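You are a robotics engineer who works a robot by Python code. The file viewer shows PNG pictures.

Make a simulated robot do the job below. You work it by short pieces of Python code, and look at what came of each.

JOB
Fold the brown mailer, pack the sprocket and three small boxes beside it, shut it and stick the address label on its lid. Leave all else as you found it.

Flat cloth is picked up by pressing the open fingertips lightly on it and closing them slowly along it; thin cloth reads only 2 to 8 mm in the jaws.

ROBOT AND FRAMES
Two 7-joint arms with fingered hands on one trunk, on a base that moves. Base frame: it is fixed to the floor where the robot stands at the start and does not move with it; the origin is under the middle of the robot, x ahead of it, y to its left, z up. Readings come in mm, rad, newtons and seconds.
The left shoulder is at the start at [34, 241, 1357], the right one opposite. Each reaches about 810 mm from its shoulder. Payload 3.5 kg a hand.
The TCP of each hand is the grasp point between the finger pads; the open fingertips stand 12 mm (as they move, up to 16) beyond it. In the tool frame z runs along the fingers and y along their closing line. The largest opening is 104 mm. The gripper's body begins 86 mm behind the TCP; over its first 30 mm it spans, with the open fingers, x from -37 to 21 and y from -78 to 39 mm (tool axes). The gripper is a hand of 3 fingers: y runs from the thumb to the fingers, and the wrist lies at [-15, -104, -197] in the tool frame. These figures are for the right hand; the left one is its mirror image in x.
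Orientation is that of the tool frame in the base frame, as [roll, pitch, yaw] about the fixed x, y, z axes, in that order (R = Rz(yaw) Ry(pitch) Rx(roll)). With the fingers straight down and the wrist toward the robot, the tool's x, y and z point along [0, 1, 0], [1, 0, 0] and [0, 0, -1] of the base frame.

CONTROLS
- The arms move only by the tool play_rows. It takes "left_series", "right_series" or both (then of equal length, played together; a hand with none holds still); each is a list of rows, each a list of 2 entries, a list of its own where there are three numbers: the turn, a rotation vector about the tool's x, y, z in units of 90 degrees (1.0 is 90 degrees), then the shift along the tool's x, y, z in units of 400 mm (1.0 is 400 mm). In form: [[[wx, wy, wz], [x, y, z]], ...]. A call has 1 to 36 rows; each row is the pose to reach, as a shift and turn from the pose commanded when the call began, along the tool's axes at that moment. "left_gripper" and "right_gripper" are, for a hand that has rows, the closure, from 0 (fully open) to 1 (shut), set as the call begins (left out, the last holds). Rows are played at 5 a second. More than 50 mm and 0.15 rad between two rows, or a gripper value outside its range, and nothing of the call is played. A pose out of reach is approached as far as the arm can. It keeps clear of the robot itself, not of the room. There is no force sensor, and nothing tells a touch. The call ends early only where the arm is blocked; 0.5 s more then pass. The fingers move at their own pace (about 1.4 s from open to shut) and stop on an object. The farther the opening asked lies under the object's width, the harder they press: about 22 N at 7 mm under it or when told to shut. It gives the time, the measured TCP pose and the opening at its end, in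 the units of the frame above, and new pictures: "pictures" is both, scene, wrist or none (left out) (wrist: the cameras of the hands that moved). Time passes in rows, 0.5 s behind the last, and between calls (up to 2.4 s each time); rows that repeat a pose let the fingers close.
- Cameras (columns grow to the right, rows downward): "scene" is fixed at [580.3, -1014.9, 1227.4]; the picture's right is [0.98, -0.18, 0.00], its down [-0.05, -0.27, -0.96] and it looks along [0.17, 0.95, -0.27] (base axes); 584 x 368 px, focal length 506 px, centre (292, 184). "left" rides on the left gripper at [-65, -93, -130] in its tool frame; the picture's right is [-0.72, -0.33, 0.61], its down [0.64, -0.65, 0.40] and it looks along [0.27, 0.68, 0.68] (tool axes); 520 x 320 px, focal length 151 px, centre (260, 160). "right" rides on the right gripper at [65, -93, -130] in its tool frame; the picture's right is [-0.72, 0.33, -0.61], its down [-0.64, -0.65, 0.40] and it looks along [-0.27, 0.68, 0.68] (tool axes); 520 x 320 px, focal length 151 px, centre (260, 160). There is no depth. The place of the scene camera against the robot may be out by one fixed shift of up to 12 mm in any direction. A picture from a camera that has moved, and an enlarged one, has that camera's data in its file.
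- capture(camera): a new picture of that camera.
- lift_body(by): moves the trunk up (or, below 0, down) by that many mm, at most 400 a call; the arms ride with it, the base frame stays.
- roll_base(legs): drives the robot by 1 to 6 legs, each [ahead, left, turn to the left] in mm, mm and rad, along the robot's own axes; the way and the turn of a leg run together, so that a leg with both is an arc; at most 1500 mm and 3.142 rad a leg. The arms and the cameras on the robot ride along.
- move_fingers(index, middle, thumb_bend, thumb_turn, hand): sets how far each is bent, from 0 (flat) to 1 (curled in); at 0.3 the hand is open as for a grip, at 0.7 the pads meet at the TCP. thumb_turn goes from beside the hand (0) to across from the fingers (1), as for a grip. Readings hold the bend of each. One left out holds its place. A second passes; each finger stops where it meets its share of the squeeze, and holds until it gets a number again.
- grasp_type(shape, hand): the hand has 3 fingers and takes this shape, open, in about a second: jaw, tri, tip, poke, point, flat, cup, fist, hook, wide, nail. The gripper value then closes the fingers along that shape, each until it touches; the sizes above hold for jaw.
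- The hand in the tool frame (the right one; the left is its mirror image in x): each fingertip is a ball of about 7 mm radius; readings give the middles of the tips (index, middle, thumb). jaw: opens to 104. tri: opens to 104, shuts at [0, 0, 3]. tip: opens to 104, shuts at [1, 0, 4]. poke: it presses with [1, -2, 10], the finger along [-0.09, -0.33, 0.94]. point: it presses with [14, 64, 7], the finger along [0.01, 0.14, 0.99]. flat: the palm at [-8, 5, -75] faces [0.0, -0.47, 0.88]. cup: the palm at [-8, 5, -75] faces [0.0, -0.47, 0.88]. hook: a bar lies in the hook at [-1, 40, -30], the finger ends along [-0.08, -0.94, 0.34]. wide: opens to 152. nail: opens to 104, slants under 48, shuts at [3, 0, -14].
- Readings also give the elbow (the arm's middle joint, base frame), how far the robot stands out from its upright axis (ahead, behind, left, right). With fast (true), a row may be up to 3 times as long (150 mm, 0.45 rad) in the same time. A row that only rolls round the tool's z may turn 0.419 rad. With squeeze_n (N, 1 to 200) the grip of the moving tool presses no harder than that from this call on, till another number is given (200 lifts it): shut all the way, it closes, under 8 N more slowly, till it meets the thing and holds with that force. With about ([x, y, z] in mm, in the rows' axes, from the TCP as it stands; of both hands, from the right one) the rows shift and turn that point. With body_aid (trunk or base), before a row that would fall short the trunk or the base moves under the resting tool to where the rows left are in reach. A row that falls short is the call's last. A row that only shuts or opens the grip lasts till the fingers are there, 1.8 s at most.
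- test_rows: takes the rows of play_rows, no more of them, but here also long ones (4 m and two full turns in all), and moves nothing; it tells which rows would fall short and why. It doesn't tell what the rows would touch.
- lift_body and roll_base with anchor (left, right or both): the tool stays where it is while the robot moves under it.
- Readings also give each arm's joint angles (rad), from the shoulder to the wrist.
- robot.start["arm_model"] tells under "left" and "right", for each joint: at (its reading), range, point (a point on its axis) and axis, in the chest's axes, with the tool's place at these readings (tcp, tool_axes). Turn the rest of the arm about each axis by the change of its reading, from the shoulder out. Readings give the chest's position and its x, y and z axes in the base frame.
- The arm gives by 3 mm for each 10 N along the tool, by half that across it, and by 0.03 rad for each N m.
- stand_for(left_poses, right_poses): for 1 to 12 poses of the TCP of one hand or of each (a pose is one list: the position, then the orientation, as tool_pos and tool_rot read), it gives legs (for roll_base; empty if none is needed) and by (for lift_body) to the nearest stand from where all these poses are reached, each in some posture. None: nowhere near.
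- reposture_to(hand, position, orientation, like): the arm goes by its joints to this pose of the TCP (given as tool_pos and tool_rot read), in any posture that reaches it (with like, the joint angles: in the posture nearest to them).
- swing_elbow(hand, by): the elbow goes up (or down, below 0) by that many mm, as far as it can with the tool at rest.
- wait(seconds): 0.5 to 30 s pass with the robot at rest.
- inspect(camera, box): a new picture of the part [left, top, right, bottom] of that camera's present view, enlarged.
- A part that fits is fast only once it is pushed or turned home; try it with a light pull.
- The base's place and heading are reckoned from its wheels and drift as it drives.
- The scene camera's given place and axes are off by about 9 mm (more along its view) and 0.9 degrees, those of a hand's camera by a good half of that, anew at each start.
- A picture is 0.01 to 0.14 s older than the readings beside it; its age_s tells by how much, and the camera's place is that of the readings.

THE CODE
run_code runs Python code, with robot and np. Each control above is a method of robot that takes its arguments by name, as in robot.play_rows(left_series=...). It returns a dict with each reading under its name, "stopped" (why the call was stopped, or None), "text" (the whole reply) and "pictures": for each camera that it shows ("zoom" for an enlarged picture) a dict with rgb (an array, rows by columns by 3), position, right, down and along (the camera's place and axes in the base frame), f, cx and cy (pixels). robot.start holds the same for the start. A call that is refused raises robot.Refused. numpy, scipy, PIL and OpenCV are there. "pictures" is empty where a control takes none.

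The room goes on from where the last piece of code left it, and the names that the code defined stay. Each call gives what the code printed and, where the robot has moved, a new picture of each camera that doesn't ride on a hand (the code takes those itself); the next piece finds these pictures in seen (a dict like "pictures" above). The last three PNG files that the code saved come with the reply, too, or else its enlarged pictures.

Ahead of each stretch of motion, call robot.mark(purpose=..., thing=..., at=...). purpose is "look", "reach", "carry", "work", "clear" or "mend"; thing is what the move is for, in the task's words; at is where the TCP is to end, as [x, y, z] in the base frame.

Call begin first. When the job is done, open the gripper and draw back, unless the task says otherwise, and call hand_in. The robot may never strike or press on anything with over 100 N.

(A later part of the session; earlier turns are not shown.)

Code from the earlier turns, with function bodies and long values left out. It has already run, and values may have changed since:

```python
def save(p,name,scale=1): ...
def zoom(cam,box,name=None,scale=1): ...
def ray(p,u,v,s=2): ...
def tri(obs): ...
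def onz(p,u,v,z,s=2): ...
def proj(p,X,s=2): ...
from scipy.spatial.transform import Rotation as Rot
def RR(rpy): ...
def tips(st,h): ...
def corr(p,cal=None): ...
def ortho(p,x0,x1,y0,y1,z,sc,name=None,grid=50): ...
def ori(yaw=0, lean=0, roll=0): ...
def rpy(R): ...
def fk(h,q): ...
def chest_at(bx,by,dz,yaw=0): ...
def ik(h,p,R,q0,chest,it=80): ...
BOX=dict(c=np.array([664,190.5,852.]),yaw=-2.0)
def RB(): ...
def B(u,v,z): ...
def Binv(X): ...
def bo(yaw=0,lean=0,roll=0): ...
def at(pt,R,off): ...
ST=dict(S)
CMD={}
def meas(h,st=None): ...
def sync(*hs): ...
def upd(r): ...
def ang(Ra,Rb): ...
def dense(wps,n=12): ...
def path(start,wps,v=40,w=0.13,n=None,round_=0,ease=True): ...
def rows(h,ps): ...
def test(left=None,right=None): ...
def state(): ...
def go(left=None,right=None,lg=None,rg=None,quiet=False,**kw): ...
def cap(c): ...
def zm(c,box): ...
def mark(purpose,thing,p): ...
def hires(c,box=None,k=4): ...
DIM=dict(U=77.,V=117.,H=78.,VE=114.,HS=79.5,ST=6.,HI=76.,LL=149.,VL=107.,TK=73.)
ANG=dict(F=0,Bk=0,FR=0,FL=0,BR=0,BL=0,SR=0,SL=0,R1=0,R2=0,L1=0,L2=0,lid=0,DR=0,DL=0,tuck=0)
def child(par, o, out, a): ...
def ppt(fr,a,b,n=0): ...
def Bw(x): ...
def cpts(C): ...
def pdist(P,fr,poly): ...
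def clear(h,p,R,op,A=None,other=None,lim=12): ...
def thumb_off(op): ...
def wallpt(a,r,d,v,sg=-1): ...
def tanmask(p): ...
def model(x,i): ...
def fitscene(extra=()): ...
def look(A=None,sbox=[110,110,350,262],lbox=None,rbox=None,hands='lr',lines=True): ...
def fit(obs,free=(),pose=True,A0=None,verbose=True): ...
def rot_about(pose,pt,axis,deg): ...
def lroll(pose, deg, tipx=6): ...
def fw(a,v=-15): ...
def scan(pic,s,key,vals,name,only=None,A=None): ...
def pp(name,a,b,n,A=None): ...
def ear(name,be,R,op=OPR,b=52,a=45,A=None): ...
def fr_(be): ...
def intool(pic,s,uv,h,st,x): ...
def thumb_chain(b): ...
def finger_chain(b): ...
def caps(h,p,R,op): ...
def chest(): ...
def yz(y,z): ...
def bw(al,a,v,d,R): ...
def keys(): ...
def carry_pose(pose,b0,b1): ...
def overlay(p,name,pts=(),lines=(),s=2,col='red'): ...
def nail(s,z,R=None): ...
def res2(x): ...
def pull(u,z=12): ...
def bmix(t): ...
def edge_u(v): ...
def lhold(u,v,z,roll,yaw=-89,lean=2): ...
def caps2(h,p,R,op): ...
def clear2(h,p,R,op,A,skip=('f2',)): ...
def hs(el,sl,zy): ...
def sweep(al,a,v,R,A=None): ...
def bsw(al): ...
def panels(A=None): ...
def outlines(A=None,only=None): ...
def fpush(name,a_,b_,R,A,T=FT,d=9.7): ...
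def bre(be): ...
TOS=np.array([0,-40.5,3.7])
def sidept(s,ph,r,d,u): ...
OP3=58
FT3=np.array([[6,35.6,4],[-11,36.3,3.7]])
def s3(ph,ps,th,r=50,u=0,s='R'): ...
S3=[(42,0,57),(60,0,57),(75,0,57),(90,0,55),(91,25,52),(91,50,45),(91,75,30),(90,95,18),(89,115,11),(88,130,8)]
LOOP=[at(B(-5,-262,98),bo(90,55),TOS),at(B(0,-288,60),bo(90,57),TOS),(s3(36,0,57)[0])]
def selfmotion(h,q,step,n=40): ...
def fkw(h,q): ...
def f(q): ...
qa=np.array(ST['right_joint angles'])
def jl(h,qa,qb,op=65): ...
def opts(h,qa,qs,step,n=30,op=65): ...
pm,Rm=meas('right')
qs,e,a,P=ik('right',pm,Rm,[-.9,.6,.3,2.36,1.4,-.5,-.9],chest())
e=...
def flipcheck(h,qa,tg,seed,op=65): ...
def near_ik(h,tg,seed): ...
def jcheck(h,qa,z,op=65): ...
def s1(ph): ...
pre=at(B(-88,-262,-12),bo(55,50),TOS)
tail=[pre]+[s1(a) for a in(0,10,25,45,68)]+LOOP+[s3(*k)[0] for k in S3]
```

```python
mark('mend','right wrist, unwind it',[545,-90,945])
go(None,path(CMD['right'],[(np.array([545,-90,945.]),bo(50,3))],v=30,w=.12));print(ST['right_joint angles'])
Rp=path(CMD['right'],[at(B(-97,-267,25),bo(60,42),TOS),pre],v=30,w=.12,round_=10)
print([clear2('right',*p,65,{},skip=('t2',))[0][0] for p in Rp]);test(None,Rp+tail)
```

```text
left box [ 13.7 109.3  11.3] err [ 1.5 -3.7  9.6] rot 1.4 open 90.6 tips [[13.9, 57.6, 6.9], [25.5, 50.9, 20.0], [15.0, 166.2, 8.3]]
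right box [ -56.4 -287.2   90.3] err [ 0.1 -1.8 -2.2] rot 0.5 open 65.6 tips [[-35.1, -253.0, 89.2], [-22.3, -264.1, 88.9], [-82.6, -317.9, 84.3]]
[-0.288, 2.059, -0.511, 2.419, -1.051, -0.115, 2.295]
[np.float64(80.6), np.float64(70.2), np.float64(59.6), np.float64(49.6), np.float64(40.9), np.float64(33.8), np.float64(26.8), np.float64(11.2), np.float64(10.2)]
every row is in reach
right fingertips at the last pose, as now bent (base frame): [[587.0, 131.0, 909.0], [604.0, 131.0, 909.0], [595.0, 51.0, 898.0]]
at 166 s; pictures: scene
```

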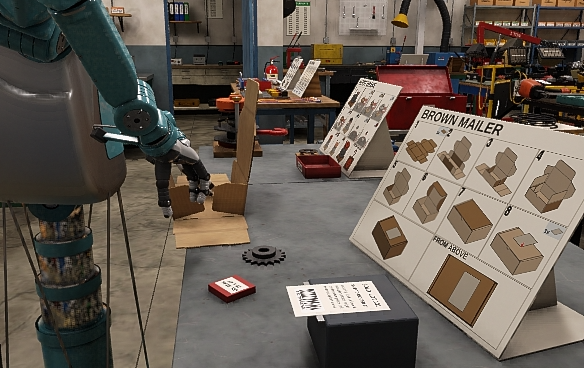

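```python
print(ST['right_elbow'])
for st_ in(.3,-.3):
    for q,e in selfmotion('right',ST['right_joint angles'],st_,20)[::2]: print(q.round(2).tolist(),e.round())
    print()
```

```text
[387.8, -311.9, 1365.8]
[-0.29, 2.06, -0.51, 2.42, -1.05, -0.11, 2.3] [ 385. -314. 1365.]
[-0.45, 2.22, -0.46, 2.42, -1.34, -0.3, 2.65] [ 425. -288. 1390.]
[-0.68, 2.55, -0.48, 2.42, -1.38, -0.68, 2.82] [ 500. -219. 1412.]
[-0.89, 2.89, -0.58, 2.42, -1.33, -1.09, 2.93] [ 565. -129. 1394.]
[-1.13, 3.2, -0.75, 2.42, -1.25, -1.49, 3.05] [ 602.  -41. 1338.]
[-1.41, 3.44, -0.97, 2.42, -1.12, -1.85, 3.2] [ 606.   27. 1258.]
[-1.73, 3.58, -1.24, 2.42, -0.94, -2.15, 3.39] [ 583.   66. 1177.]
[-2.03, 3.64, -1.52, 2.42, -0.68, -2.37, 3.66] [ 546.   79. 1107.]
[-2.3, 3.62, -1.75, 2.42, -0.36, -2.49, 3.99] [ 506.   75. 1054.]
[-2.52, 3.57, -1.95, 2.42, 0.0, -2.53, 4.36] [ 465.   60. 1014.]

[-0.29, 2.06, -0.51, 2.42, -1.05, -0.11, 2.3] [ 385. -314. 1365.]
[-0.23, 2.01, -0.54, 2.42, -0.64, -0.07, 1.87] [ 373. -321. 1356.]
[-0.19, 1.99, -0.56, 2.42, -0.23, -0.06, 1.44] [ 368. -324. 1351.]
[-0.16, 1.97, -0.58, 2.42, 0.19, -0.06, 1.01] [ 363. -326. 1347.]
[-0.12, 1.95, -0.6, 2.42, 0.61, -0.07, 0.59] [ 357. -328. 1343.]
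[-0.03, 1.9, -0.66, 2.42, 1.02, -0.11, 0.17] [ 347. -333. 1333.]
[0.23, 1.82, -0.86, 2.42, 1.28, -0.22, -0.14] [ 325. -340. 1310.]
[0.66, 1.77, -1.23, 2.42, 1.35, -0.33, -0.24] [ 305. -343. 1286.]
[1.1, 1.75, -1.62, 2.42, 1.37, -0.42, -0.29] [ 291. -344. 1267.]
[1.54, 1.78, -2.01, 2.42, 1.38, -0.51, -0.33] [ 277. -343. 1246.]
at 166 s; pictures: none, as the robot has not moved
```

```python
qa=np.array(ST['right_joint angles'])
for tg in[at(B(-100,-275,45),bo(55,48),TOS),at(B(-100,-275,70),bo(55,40),TOS),at(B(-110,-285,30),bo(55,50),TOS)]:
  for seed in([-0.2,1.2,-.8,2.2,1.0,.6,-.3],[-0.6,.9,-.2,2.2,.6,.3,.1],[-.7,.3,.4,2.2,1.7,-.8,-1.3]):
    z=near_ik('right',tg,seed);print(tg[0].round(),end=' ');jcheck('right',qa,z)
```

```text
[515. -61. 930.] [-0.21, 1.6, -0.95, 2.03, 0.68, 0.94, -0.0] dev 77 sink 33 clear 40.8 maxy near torso -85
[515. -61. 930.] [-1.12, 1.3, 0.18, 2.03, 0.28, 0.8, 0.36] dev 59 sink 37 clear 35.1 maxy near torso -135
[515. -61. 930.] [-0.65, 0.37, 0.52, 2.03, 2.12, -1.23, -1.64] dev 123 sink 82 clear -7.5 maxy near torso -135
[517. -57. 951.] [-0.47, 1.82, -0.71, 2.21, 0.92, 0.87, -0.15] dev 88 sink 33 clear 48.0 maxy near torso -74
[517. -57. 951.] [-1.35, 1.21, 0.54, 2.21, 0.02, 0.57, 0.67] dev 65 sink 31 clear 31.7 maxy near torso -116
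[517. -57. 951.] [-0.72, 0.48, 0.55, 2.21, 2.02, -1.09, -1.45] dev 100 sink 62 clear 17.7 maxy near torso -120
[504. -72. 916.] [-0.19, 1.55, -1.0, 1.94, 0.63, 1.03, 0.01] dev 71 sink 27 clear 37.0 maxy near torso -94
[504. -72. 916.] [-1.02, 1.27, 0.04, 1.94, 0.26, 0.9, 0.34] dev 54 sink 32 clear 28.2 maxy near torso -135
[504. -72. 916.] [-0.64, 0.35, 0.54, 1.94, 2.16, -1.31, -1.72] dev 139 sink 85 clear -9.0 maxy near torso -135
at 166 s; pictures: none, as the robot has not moved
```

```python
tg=at(B(-110,-285,30),bo(55,50),TOS);z=near_ik('right',tg,[-0.4,1.3,-.6,1.94,.5,.95,.1]);jcheck('right',qa,z)
mark('reach','brown mailer right side wall',tg[0])
r=upd(robot.reposture_to(hand='right',position=tg[0].tolist(),orientation=rpy(tg[1]),like=z.tolist()));CMD['right']=tg;state();print(ST['right_joint angles'],ST['right_elbow'])
test(None,tail)
s_=zm('scene',[130,70,330,261]);overlay(corr(s_),'c.png',list(tips(ST,'right')),outlines())
```

```text
[-0.58, 1.53, -0.6, 1.94, 0.61, 1.02, 0.03] dev 68 sink 29 clear 35.1 maxy near torso -84
left box [ 13.9 109.4  11.2] err [ 1.7 -3.6  9.5] rot 1.4 open 89.4 tips [[13.6, 58.0, 7.1], [25.7, 51.0, 19.9], [14.9, 166.9, 8.8]]
right box [ -97.3 -266.6   62.5] err [-0.6 -0.6 -0.9] rot 0.1 open 65.6 tips [[-85.8, -240.1, 90.6], [-72.0, -249.7, 90.3], [-110.9, -285.7, 29.2]]
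[-0.424, 1.531, -0.759, 1.929, 0.609, 1.03, 0.031] [316.0, -340.7, 1219.9]
every row is in reach
right fingertips at the last pose, as now bent (base frame): [[586.0, 131.0, 910.0], [603.0, 132.0, 910.0], [595.0, 52.0, 900.0]]
at 170 s; pictures: scene, c.png
```

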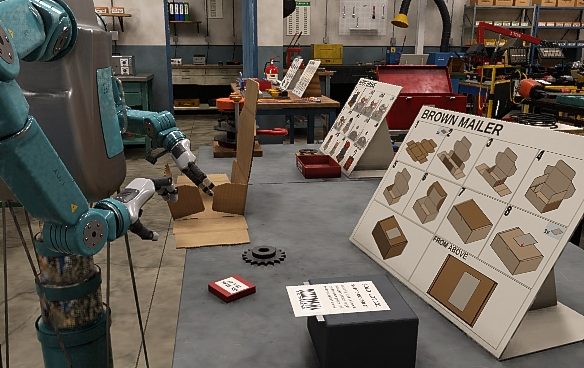

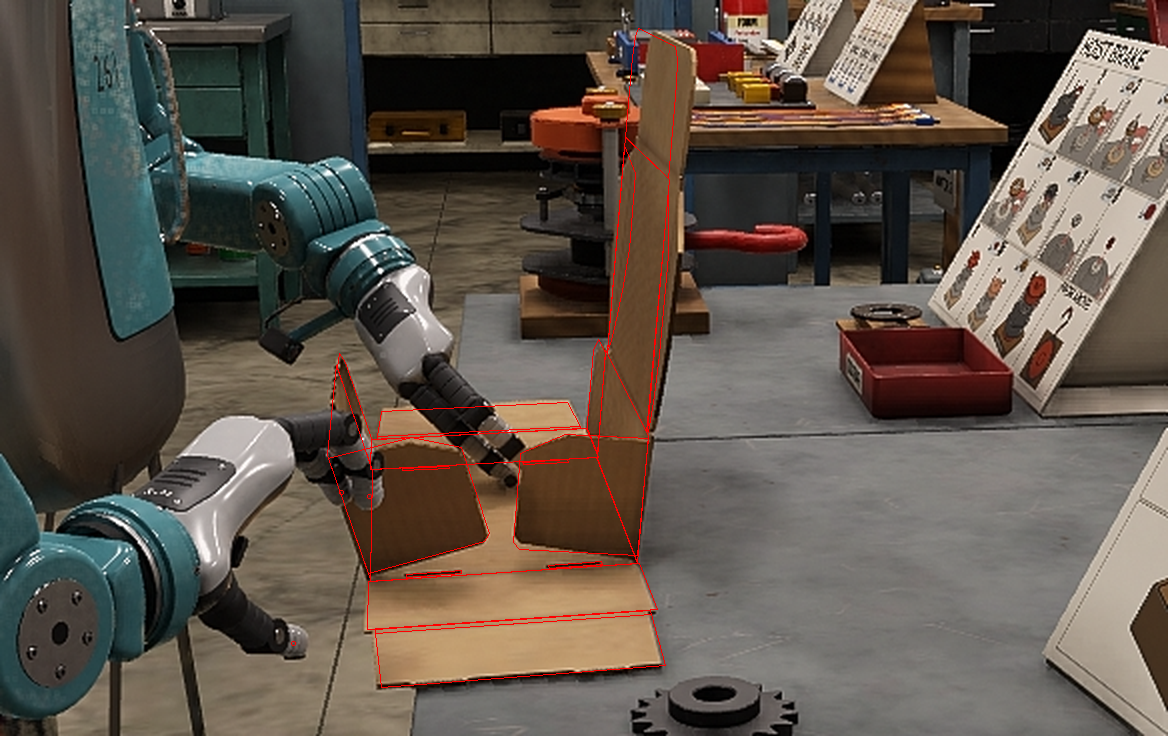

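```python
def s1(ph):
    u=np.interp(ph,[0,7,24,70],[-63.5,-63.5,-35,-10]);yw=np.interp(ph,[0,10,70],[50,50,85]);r=np.interp(ph,[0,25],[120,136])
    return at(sidept('R',ph,r,9,u),bo(yw,50),TOS)
pre=at(B(-88,-258,-15),bo(50,50),TOS)
Ra=path(CMD['right'],[pre,at(B(-65,-239,-16),bo(50,50),TOS)],v=16,round_=8)
Rb=path(Ra[-1],[s1(a) for a in range(0,69,2)],v=12,round_=3)
mark('work','brown mailer right side wall',Rb[-1][0])
go(None,Ra+Rb);print(ST['right_joint angles'])
s_=zm('scene',[130,70,330,261]);overlay(corr(s_),'c.png',list(tips(ST,'right')),outlines(dict(SR=68)))
r_=zm('right',[60,20,380,260]);overlay(corr(r_),'b.png',list(tips(ST,'right')),outlines(dict(SR=68)))
```

```text
left box [ 13.8 110.3  10.2] err [ 1.5 -2.7  8.5] rot 0.8 open 92.6 tips [[11.2, 50.1, 6.3], [25.9, 51.9, 18.0], [14.9, 166.1, 9.0]]
right box [  -9.  -153.4  153.5] err [-0.4 -0.2 -1.1] rot 0.4 open 64.7 tips [[-11.7, -124.5, 181.4], [5.1, -126.3, 181.2], [-11.7, -176.9, 120.3]]
[0.429, 1.255, -0.864, 1.977, -0.279, 0.833, 1.192]
at 177 s; pictures: scene, c.png, b.png
```

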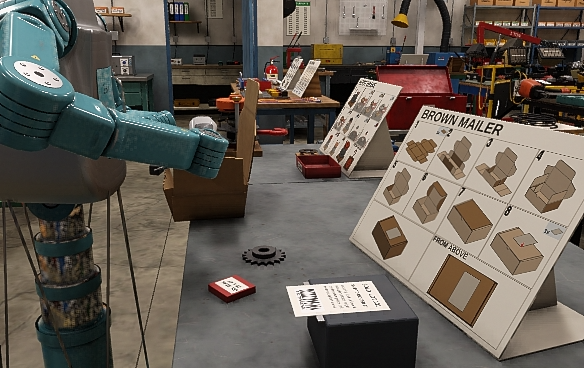

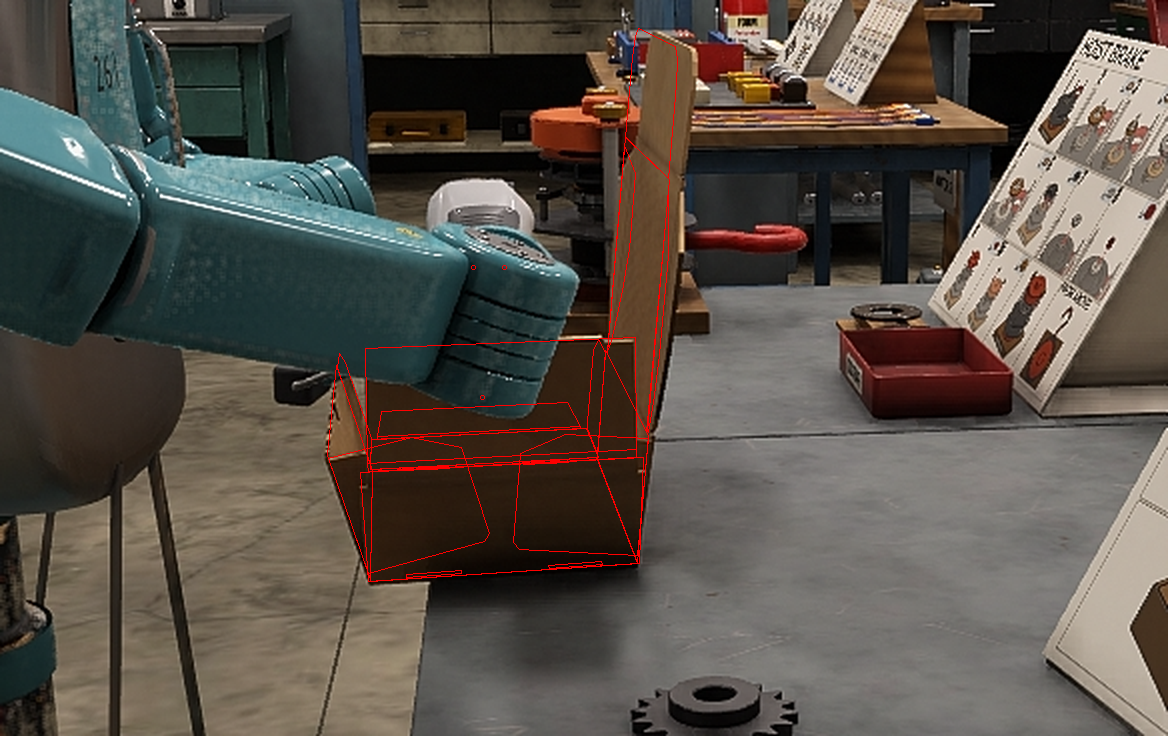

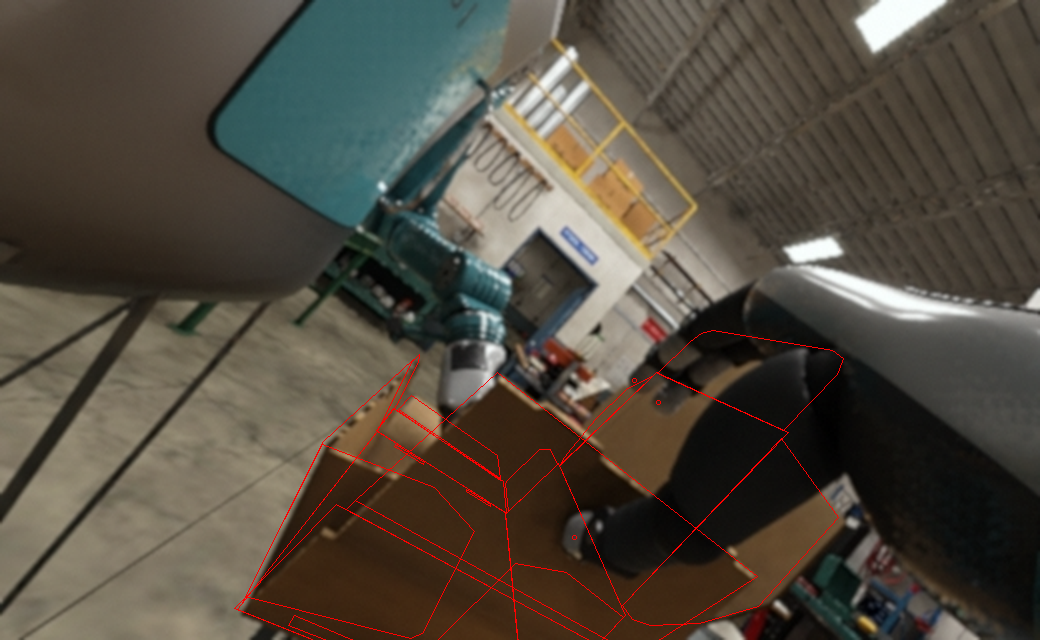

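```python
FM=FT3.mean(0)
LOOP=[at(B(-2,-205,166),bo(90,50),FM),at(B(0,-262,132),bo(90,50),FM),at(B(0,-254,100),bo(90,50),FM)]
P2_=path(CMD['right'],LOOP,v=28,round_=14)
S3=[(46,0,50),(60,0,51),(75,0,52),(88,0,52),(91,25,50),(91,50,44),(91,75,30),(90,95,18),(89,115,11),(88,130,8)]
test(None,P2_+path(P2_[-1],[s3(*k)[0] for k in S3],v=20))
mark('reach','brown mailer right side wall',P2_[-1][0])
go(None,P2_,rg=1-OP3/104);print(ST['right_joint angles'],ST['right_fingertips'])
s_=zm('scene',[130,70,330,261]);overlay(corr(s_),'c.png',list(tips(ST,'right')),outlines(dict(SR=43)))
r_=zm('right',[60,60,380,320]);overlay(corr(r_),'b.png',list(tips(ST,'right')),outlines(dict(SR=43)))
```

```text
every row is in reach
right fingertips at the last pose, as now bent (base frame): [[586.0, 131.0, 910.0], [603.0, 132.0, 910.0], [595.0, 52.0, 899.0]]
left box [ 14.1 108.   11.1] err [ 1.9 -5.   9.4] rot 1.1 open 89.6 tips [[12.9, 54.9, 6.8], [25.8, 49.6, 19.5], [13.1, 165.1, 9.6]]
right box [  -2.6 -279.5   74.8] err [-0.1  0.6 -0.1] rot 0.4 open 58.1 tips [[-8.3, -253.3, 100.5], [9.2, -253.4, 100.6], [-3.1, -301.8, 44.8]]
[0.452, 1.127, -0.881, 1.321, -0.328, 1.461, 1.038] [[5.9, 36.5, 3.7], [-11.6, 36.5, 3.6], [0.4, -37.4, 2.0]]
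at 182 s; pictures: scene, c.png, b.png
```

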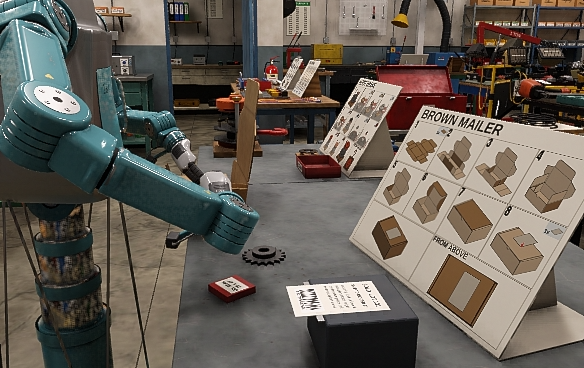

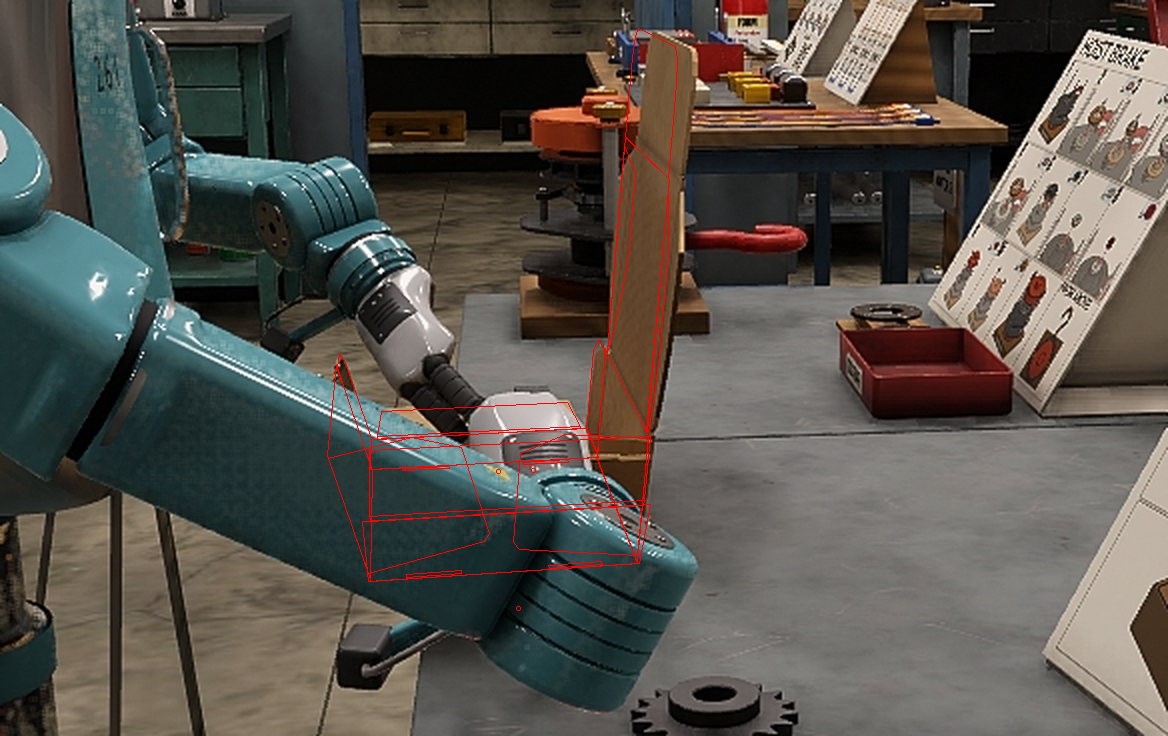

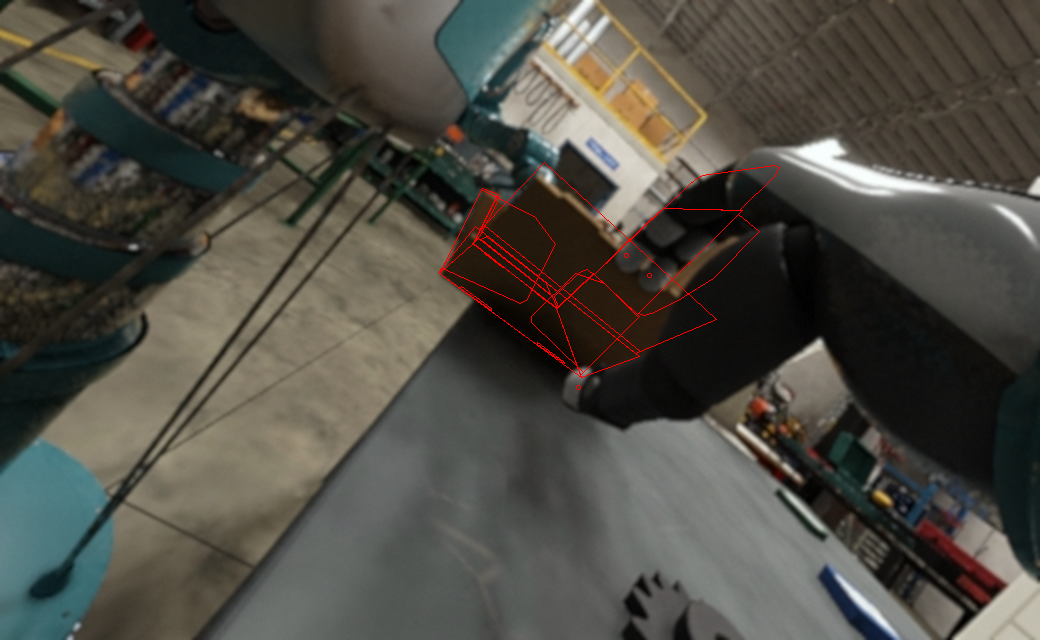

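```python
S3=[(39,0,49),(50,0,50),(62,0,51),(75,0,52),(88,0,52),(91,25,50),(91,50,44)]
Rp=path(CMD['right'],[at(B(0,-250,80),bo(90,49),FM)]+[s3(*k)[0] for k in S3],v=13,w=.1,round_=8)
mark('work','brown mailer right side wall',s3(88,130,8)[0][0])
go(None,Rp);print(ST['right_joint angles'])
A=s3(*S3[-1])[1]
s_=zm('scene',[130,70,330,261]);overlay(corr(s_),'c.png',list(tips(ST,'right')),outlines(A))
r_=zm('right',[40,40,380,300]);overlay(corr(r_),'b.png',list(tips(ST,'right')),outlines(A))
l_=zm('left',[100,0,360,160]);overlay(corr(l_),'a.png',list(tips(ST,'right')),outlines(A))
```

```text
left box [ 13.9 107.9  11.3] err [ 1.7 -5.1  9.6] rot 1.1 open 90.6 tips [[12.7, 54.8, 7.0], [25.6, 49.4, 19.6], [15.9, 164.2, 9.1]]
right box [  -1.9 -108.7  100.8] err [ 0.6 -0.5  1.4] rot 0.3 open 58.3 tips [[-8.0, -79.7, 123.4], [9.3, -80.7, 122.7], [-2.4, -134.2, 73.3]]
[0.562, 1.045, -1.009, 1.871, -0.571, 0.819, 1.354]
at 188 s; pictures: scene, c.png, b.png, a.png
```

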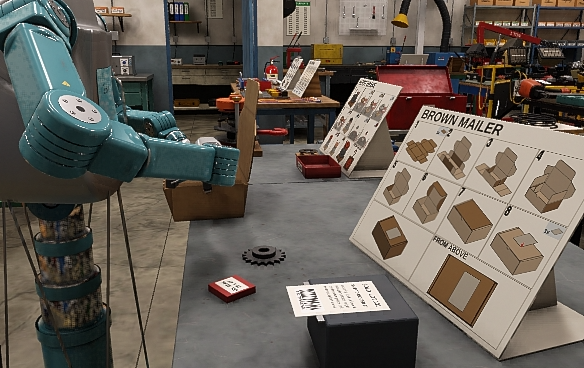

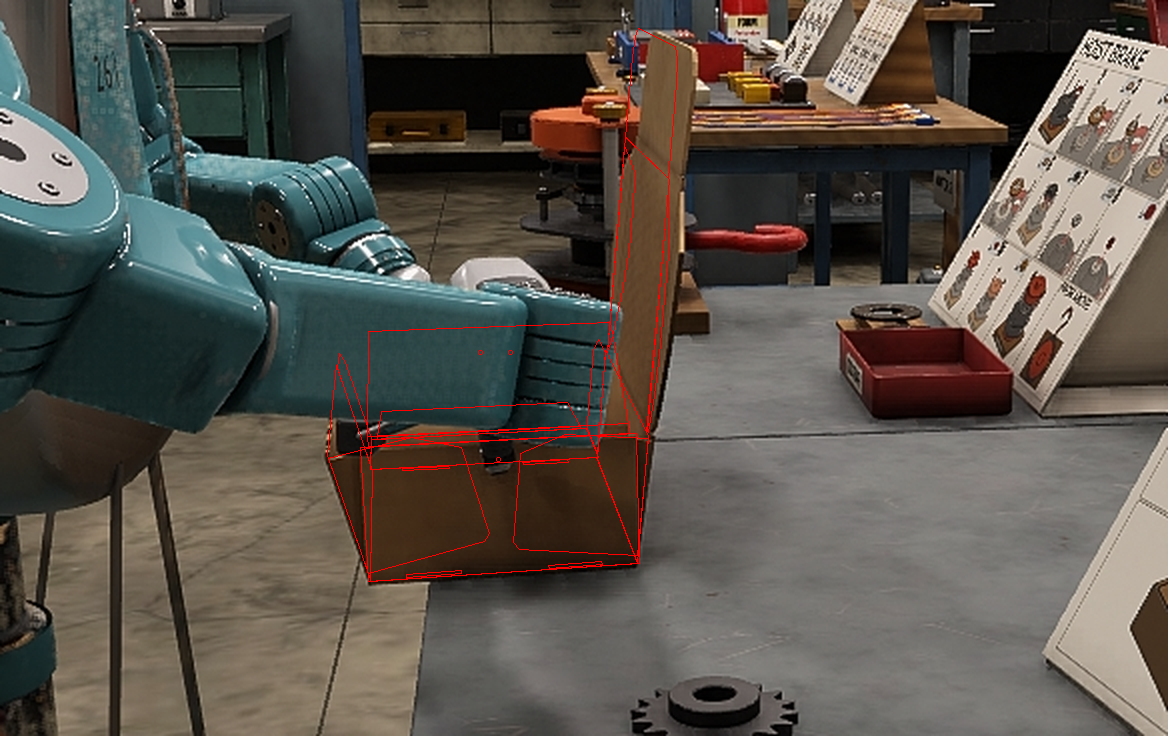

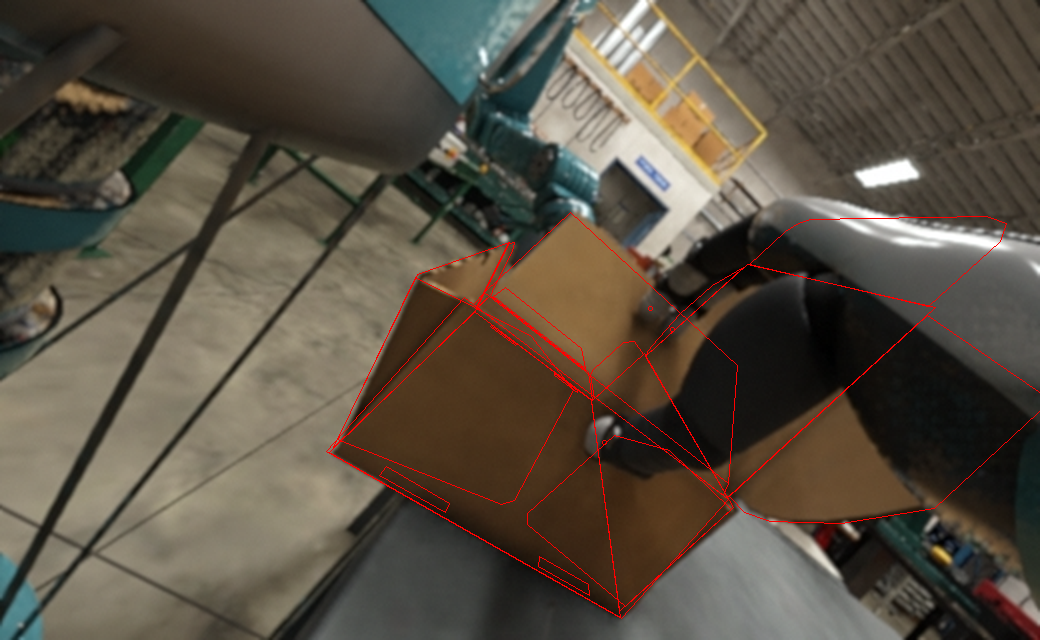

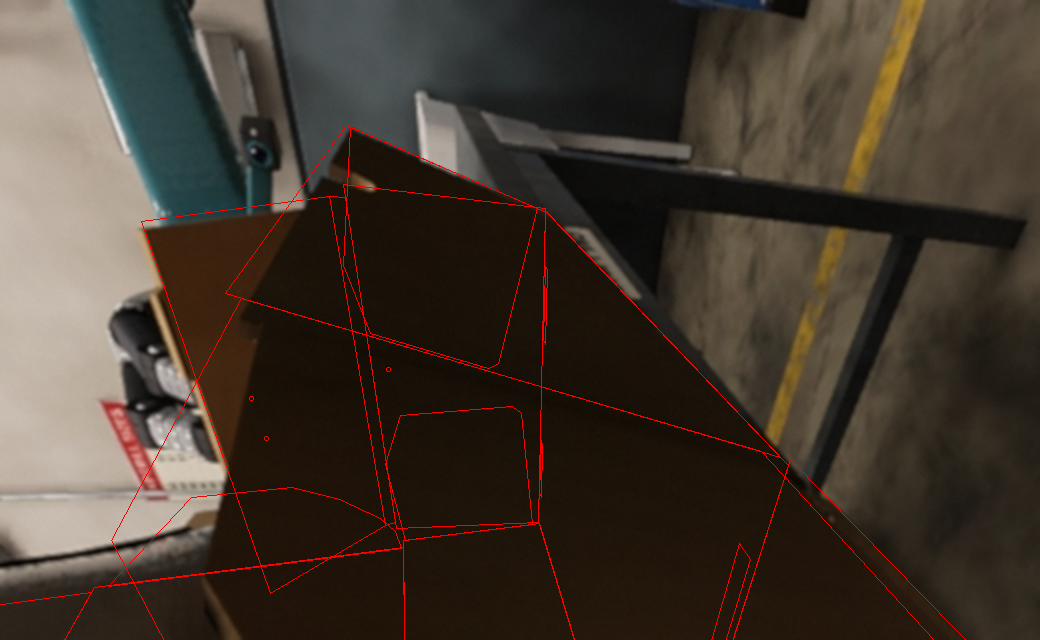

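```python
S3b=[(91,62,38),(91,75,31),(90,95,20),(89,115,14),(89,130,14)]
for k in S3b:
    p,A=s3(*k);print(k,Binv(p[0]+p[1]@[0,-37,3]))
Rp=path(CMD['right'],[s3(*k)[0] for k in S3b],v=9,w=.08,round_=6);test(None,Rp)
go(None,Rp);print(ST['right_joint angles'])
A=s3(*S3b[-1])[1]
s_=zm('scene',[140,130,300,231]);overlay(corr(s_),'c.png',list(tips(ST,'right')),outlines(A))
r_=zm('right',[60,60,340,280]);overlay(corr(r_),'b.png',list(tips(ST,'right')),outlines(A))
```

```text
(91, 62, 38) [  -2.5 -129.8   69.3]
(91, 75, 31) [  -2.5 -128.4   66.4]
(90, 95, 20) [  -2.5 -130.8   62.2]
(89, 115, 14) [  -2.5 -135.2   52.1]
(89, 130, 14) [  -2.5 -139.7   39.1]
every row is in reach
right fingertips at the last pose, as now bent (base frame): [[586.0, 128.0, 908.0], [603.0, 129.0, 908.0], [594.0, 57.0, 892.0]]
left box [ 13.9 107.9  11.2] err [ 1.7 -5.1  9.5] rot 1.3 open 90.6 tips [[12.7, 54.8, 7.0], [25.6, 49.5, 19.7], [15.8, 164.2, 8.8]]
right box [  -0.2 -101.2   67.6] err [ 2.2  3.3 16.6] rot 2.8 open 61.4 tips [[-6.9, -63.4, 75.0], [10.8, -61.6, 76.3], [-0.5, -136.5, 55.0]]
[0.988, 1.025, -1.405, 2.051, -1.33, 0.641, 2.159]
at 193 s; pictures: scene, c.png, b.png
```

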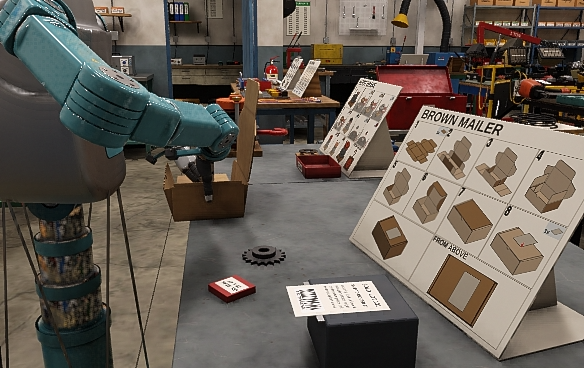

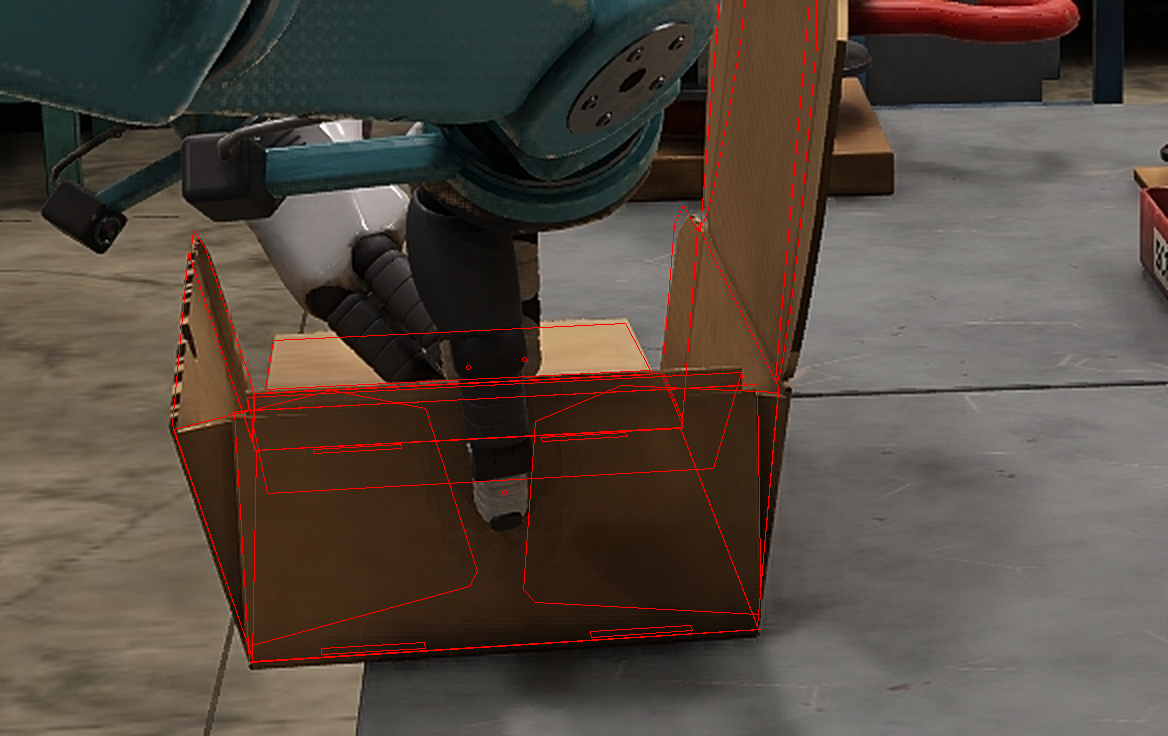

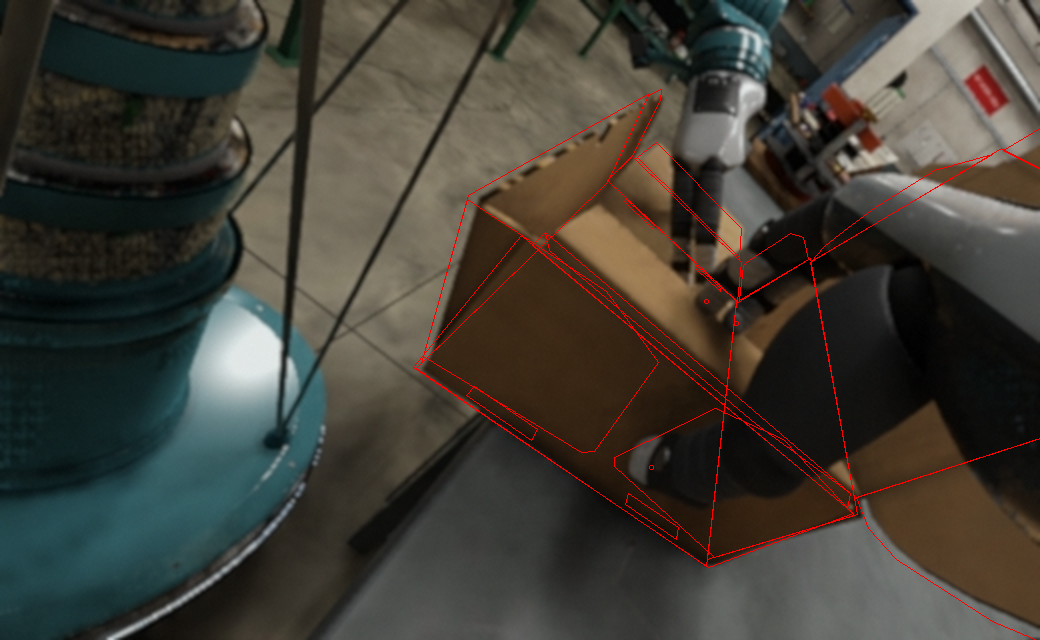

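```python
pm,Rm=meas('right');tg=(CMD['right'][0]+[0,1,19],CMD['right'][1])
mark('mend','brown mailer right side wall',tg[0])
go(None,path(CMD['right'],[tg],n=3))
A=dict(SR=91,R1=53,R2=53)
s_=zm('scene',[150,160,260,229]);save(s_,'c.png',2)
r_=zm('right',[150,110,300,260]);overlay(corr(r_),'b.png',[],outlines(A,['SR','R1','R2','F']))
l_=zm('left',[140,20,300,150]);overlay(corr(l_),'a.png',[],outlines(A,['SR','R1','R2','F']))
```

```text
left box [ 13.8 108.   11.3] err [ 1.6 -5.   9.6] rot 1.2 open 90.6 tips [[12.7, 54.9, 7.1], [25.6, 49.6, 19.8], [14.3, 163.7, 8.9]]
right box [  -2.4 -100.5   74.2] err [0.  3.  4.2] rot 0.8 open 53.7 tips [[-8.5, -68.8, 79.0], [8.2, -69.8, 79.7], [-2.8, -136.1, 62.7]]
at 196 s; pictures: scene, c.png, b.png, a.png
```

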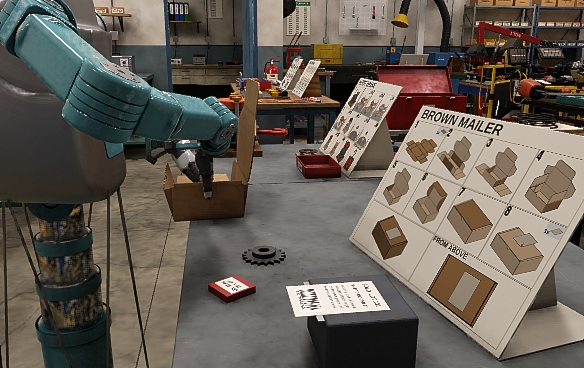

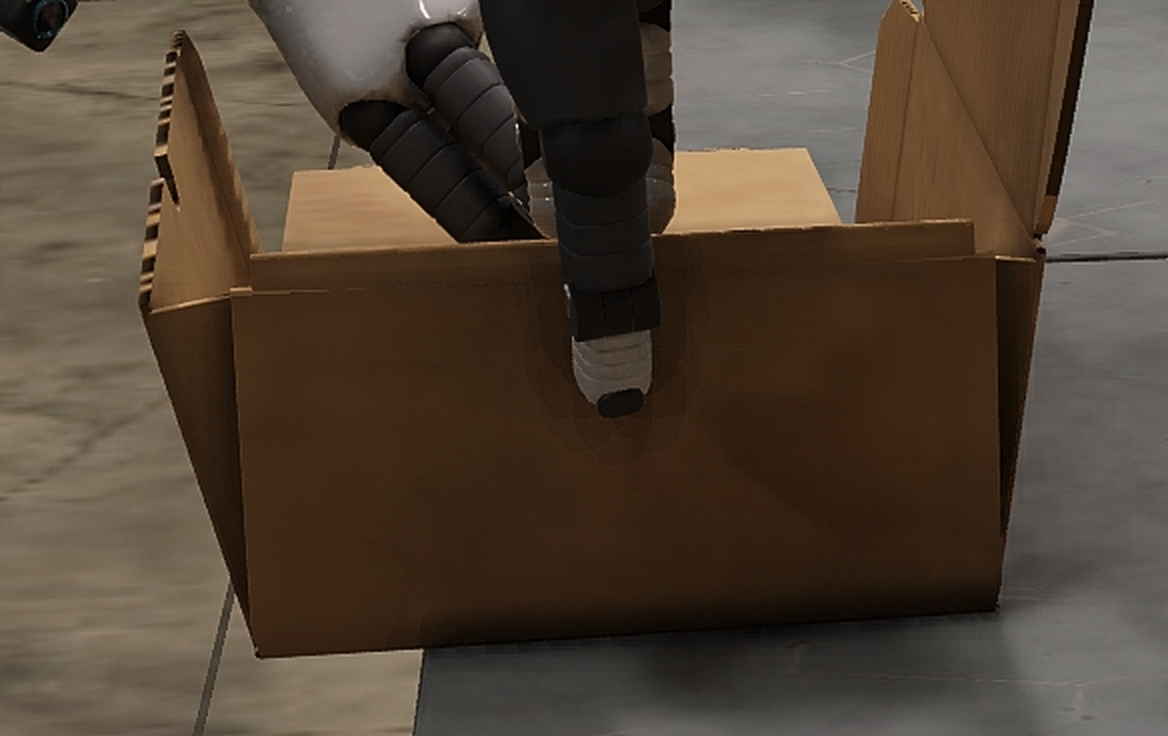

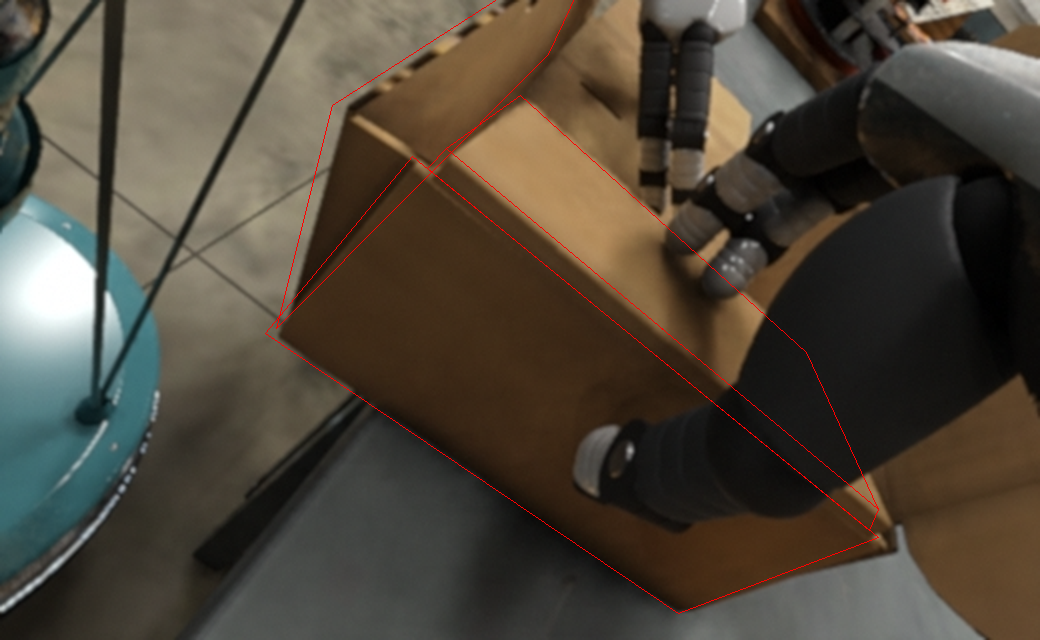

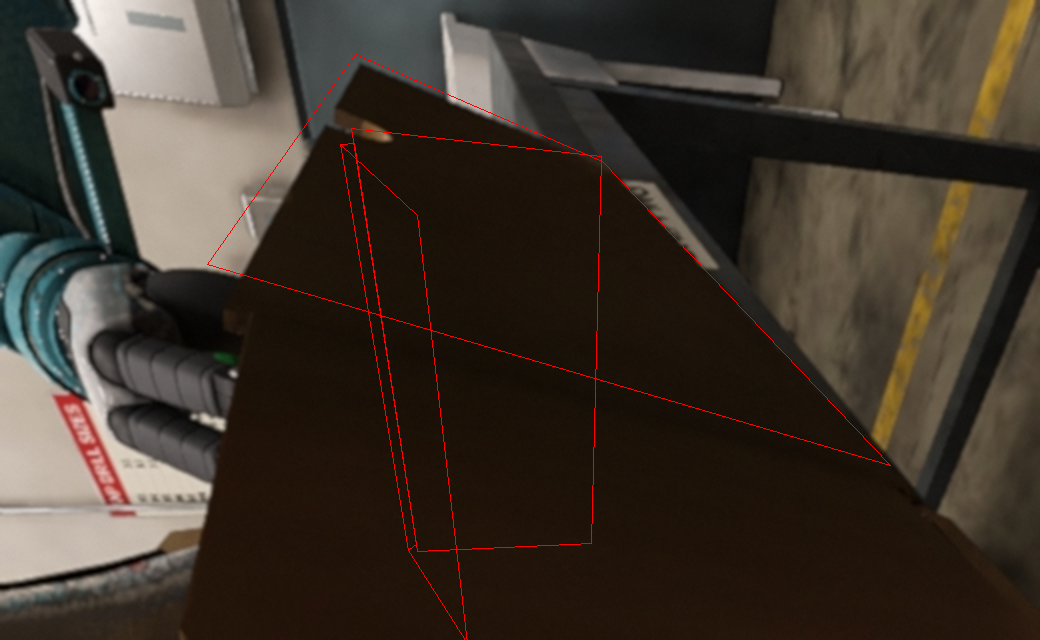

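```python
import inspect as _i
print(ANG, DIM, BOX)
state()
```

```text
{'F': 75.5, 'Bk': 84, 'FR': 84, 'FL': 0, 'BR': 93, 'BL': 0, 'SR': 0, 'SL': 0, 'R1': 0, 'R2': 0, 'L1': 0, 'L2': 0, 'lid': 0, 'DR': 6, 'DL': -15, 'tuck': 0, 'tilt': 0, 'roll': 0} {'U': 77.0, 'V': 117.0, 'H': 77.5, 'VE': 114.0, 'HS': 79.5, 'ST': 6.0, 'HI': 76.0, 'LL': 149.0, 'VL': 107.0, 'TK': 73.0} {'c': array([592.5, 197. , 852.5]), 'yaw': 1.8}
left box [ 13.8 108.   11.3] err [ 1.6 -5.   9.6] rot 1.2 open 90.6 tips [[12.7, 54.9, 7.1], [25.6, 49.6, 19.8], [14.3, 163.7, 8.9]]
right box [  -2.4 -100.5   74.2] err [0.  3.  4.2] rot 0.8 open 53.7 tips [[-8.5, -68.8, 79.0], [8.2, -69.8, 79.7], [-2.8, -136.1, 62.7]]
at 196 s; pictures: none, as the robot has not moved
```

```python
A={'SR':91,'R1':53,'R2':53}
P=look(A,lbox=[0,0,520,320],rbox=[0,0,520,320],lines=False)
```

```text
at 210 s; pictures: c.png, a.png, b.png
```

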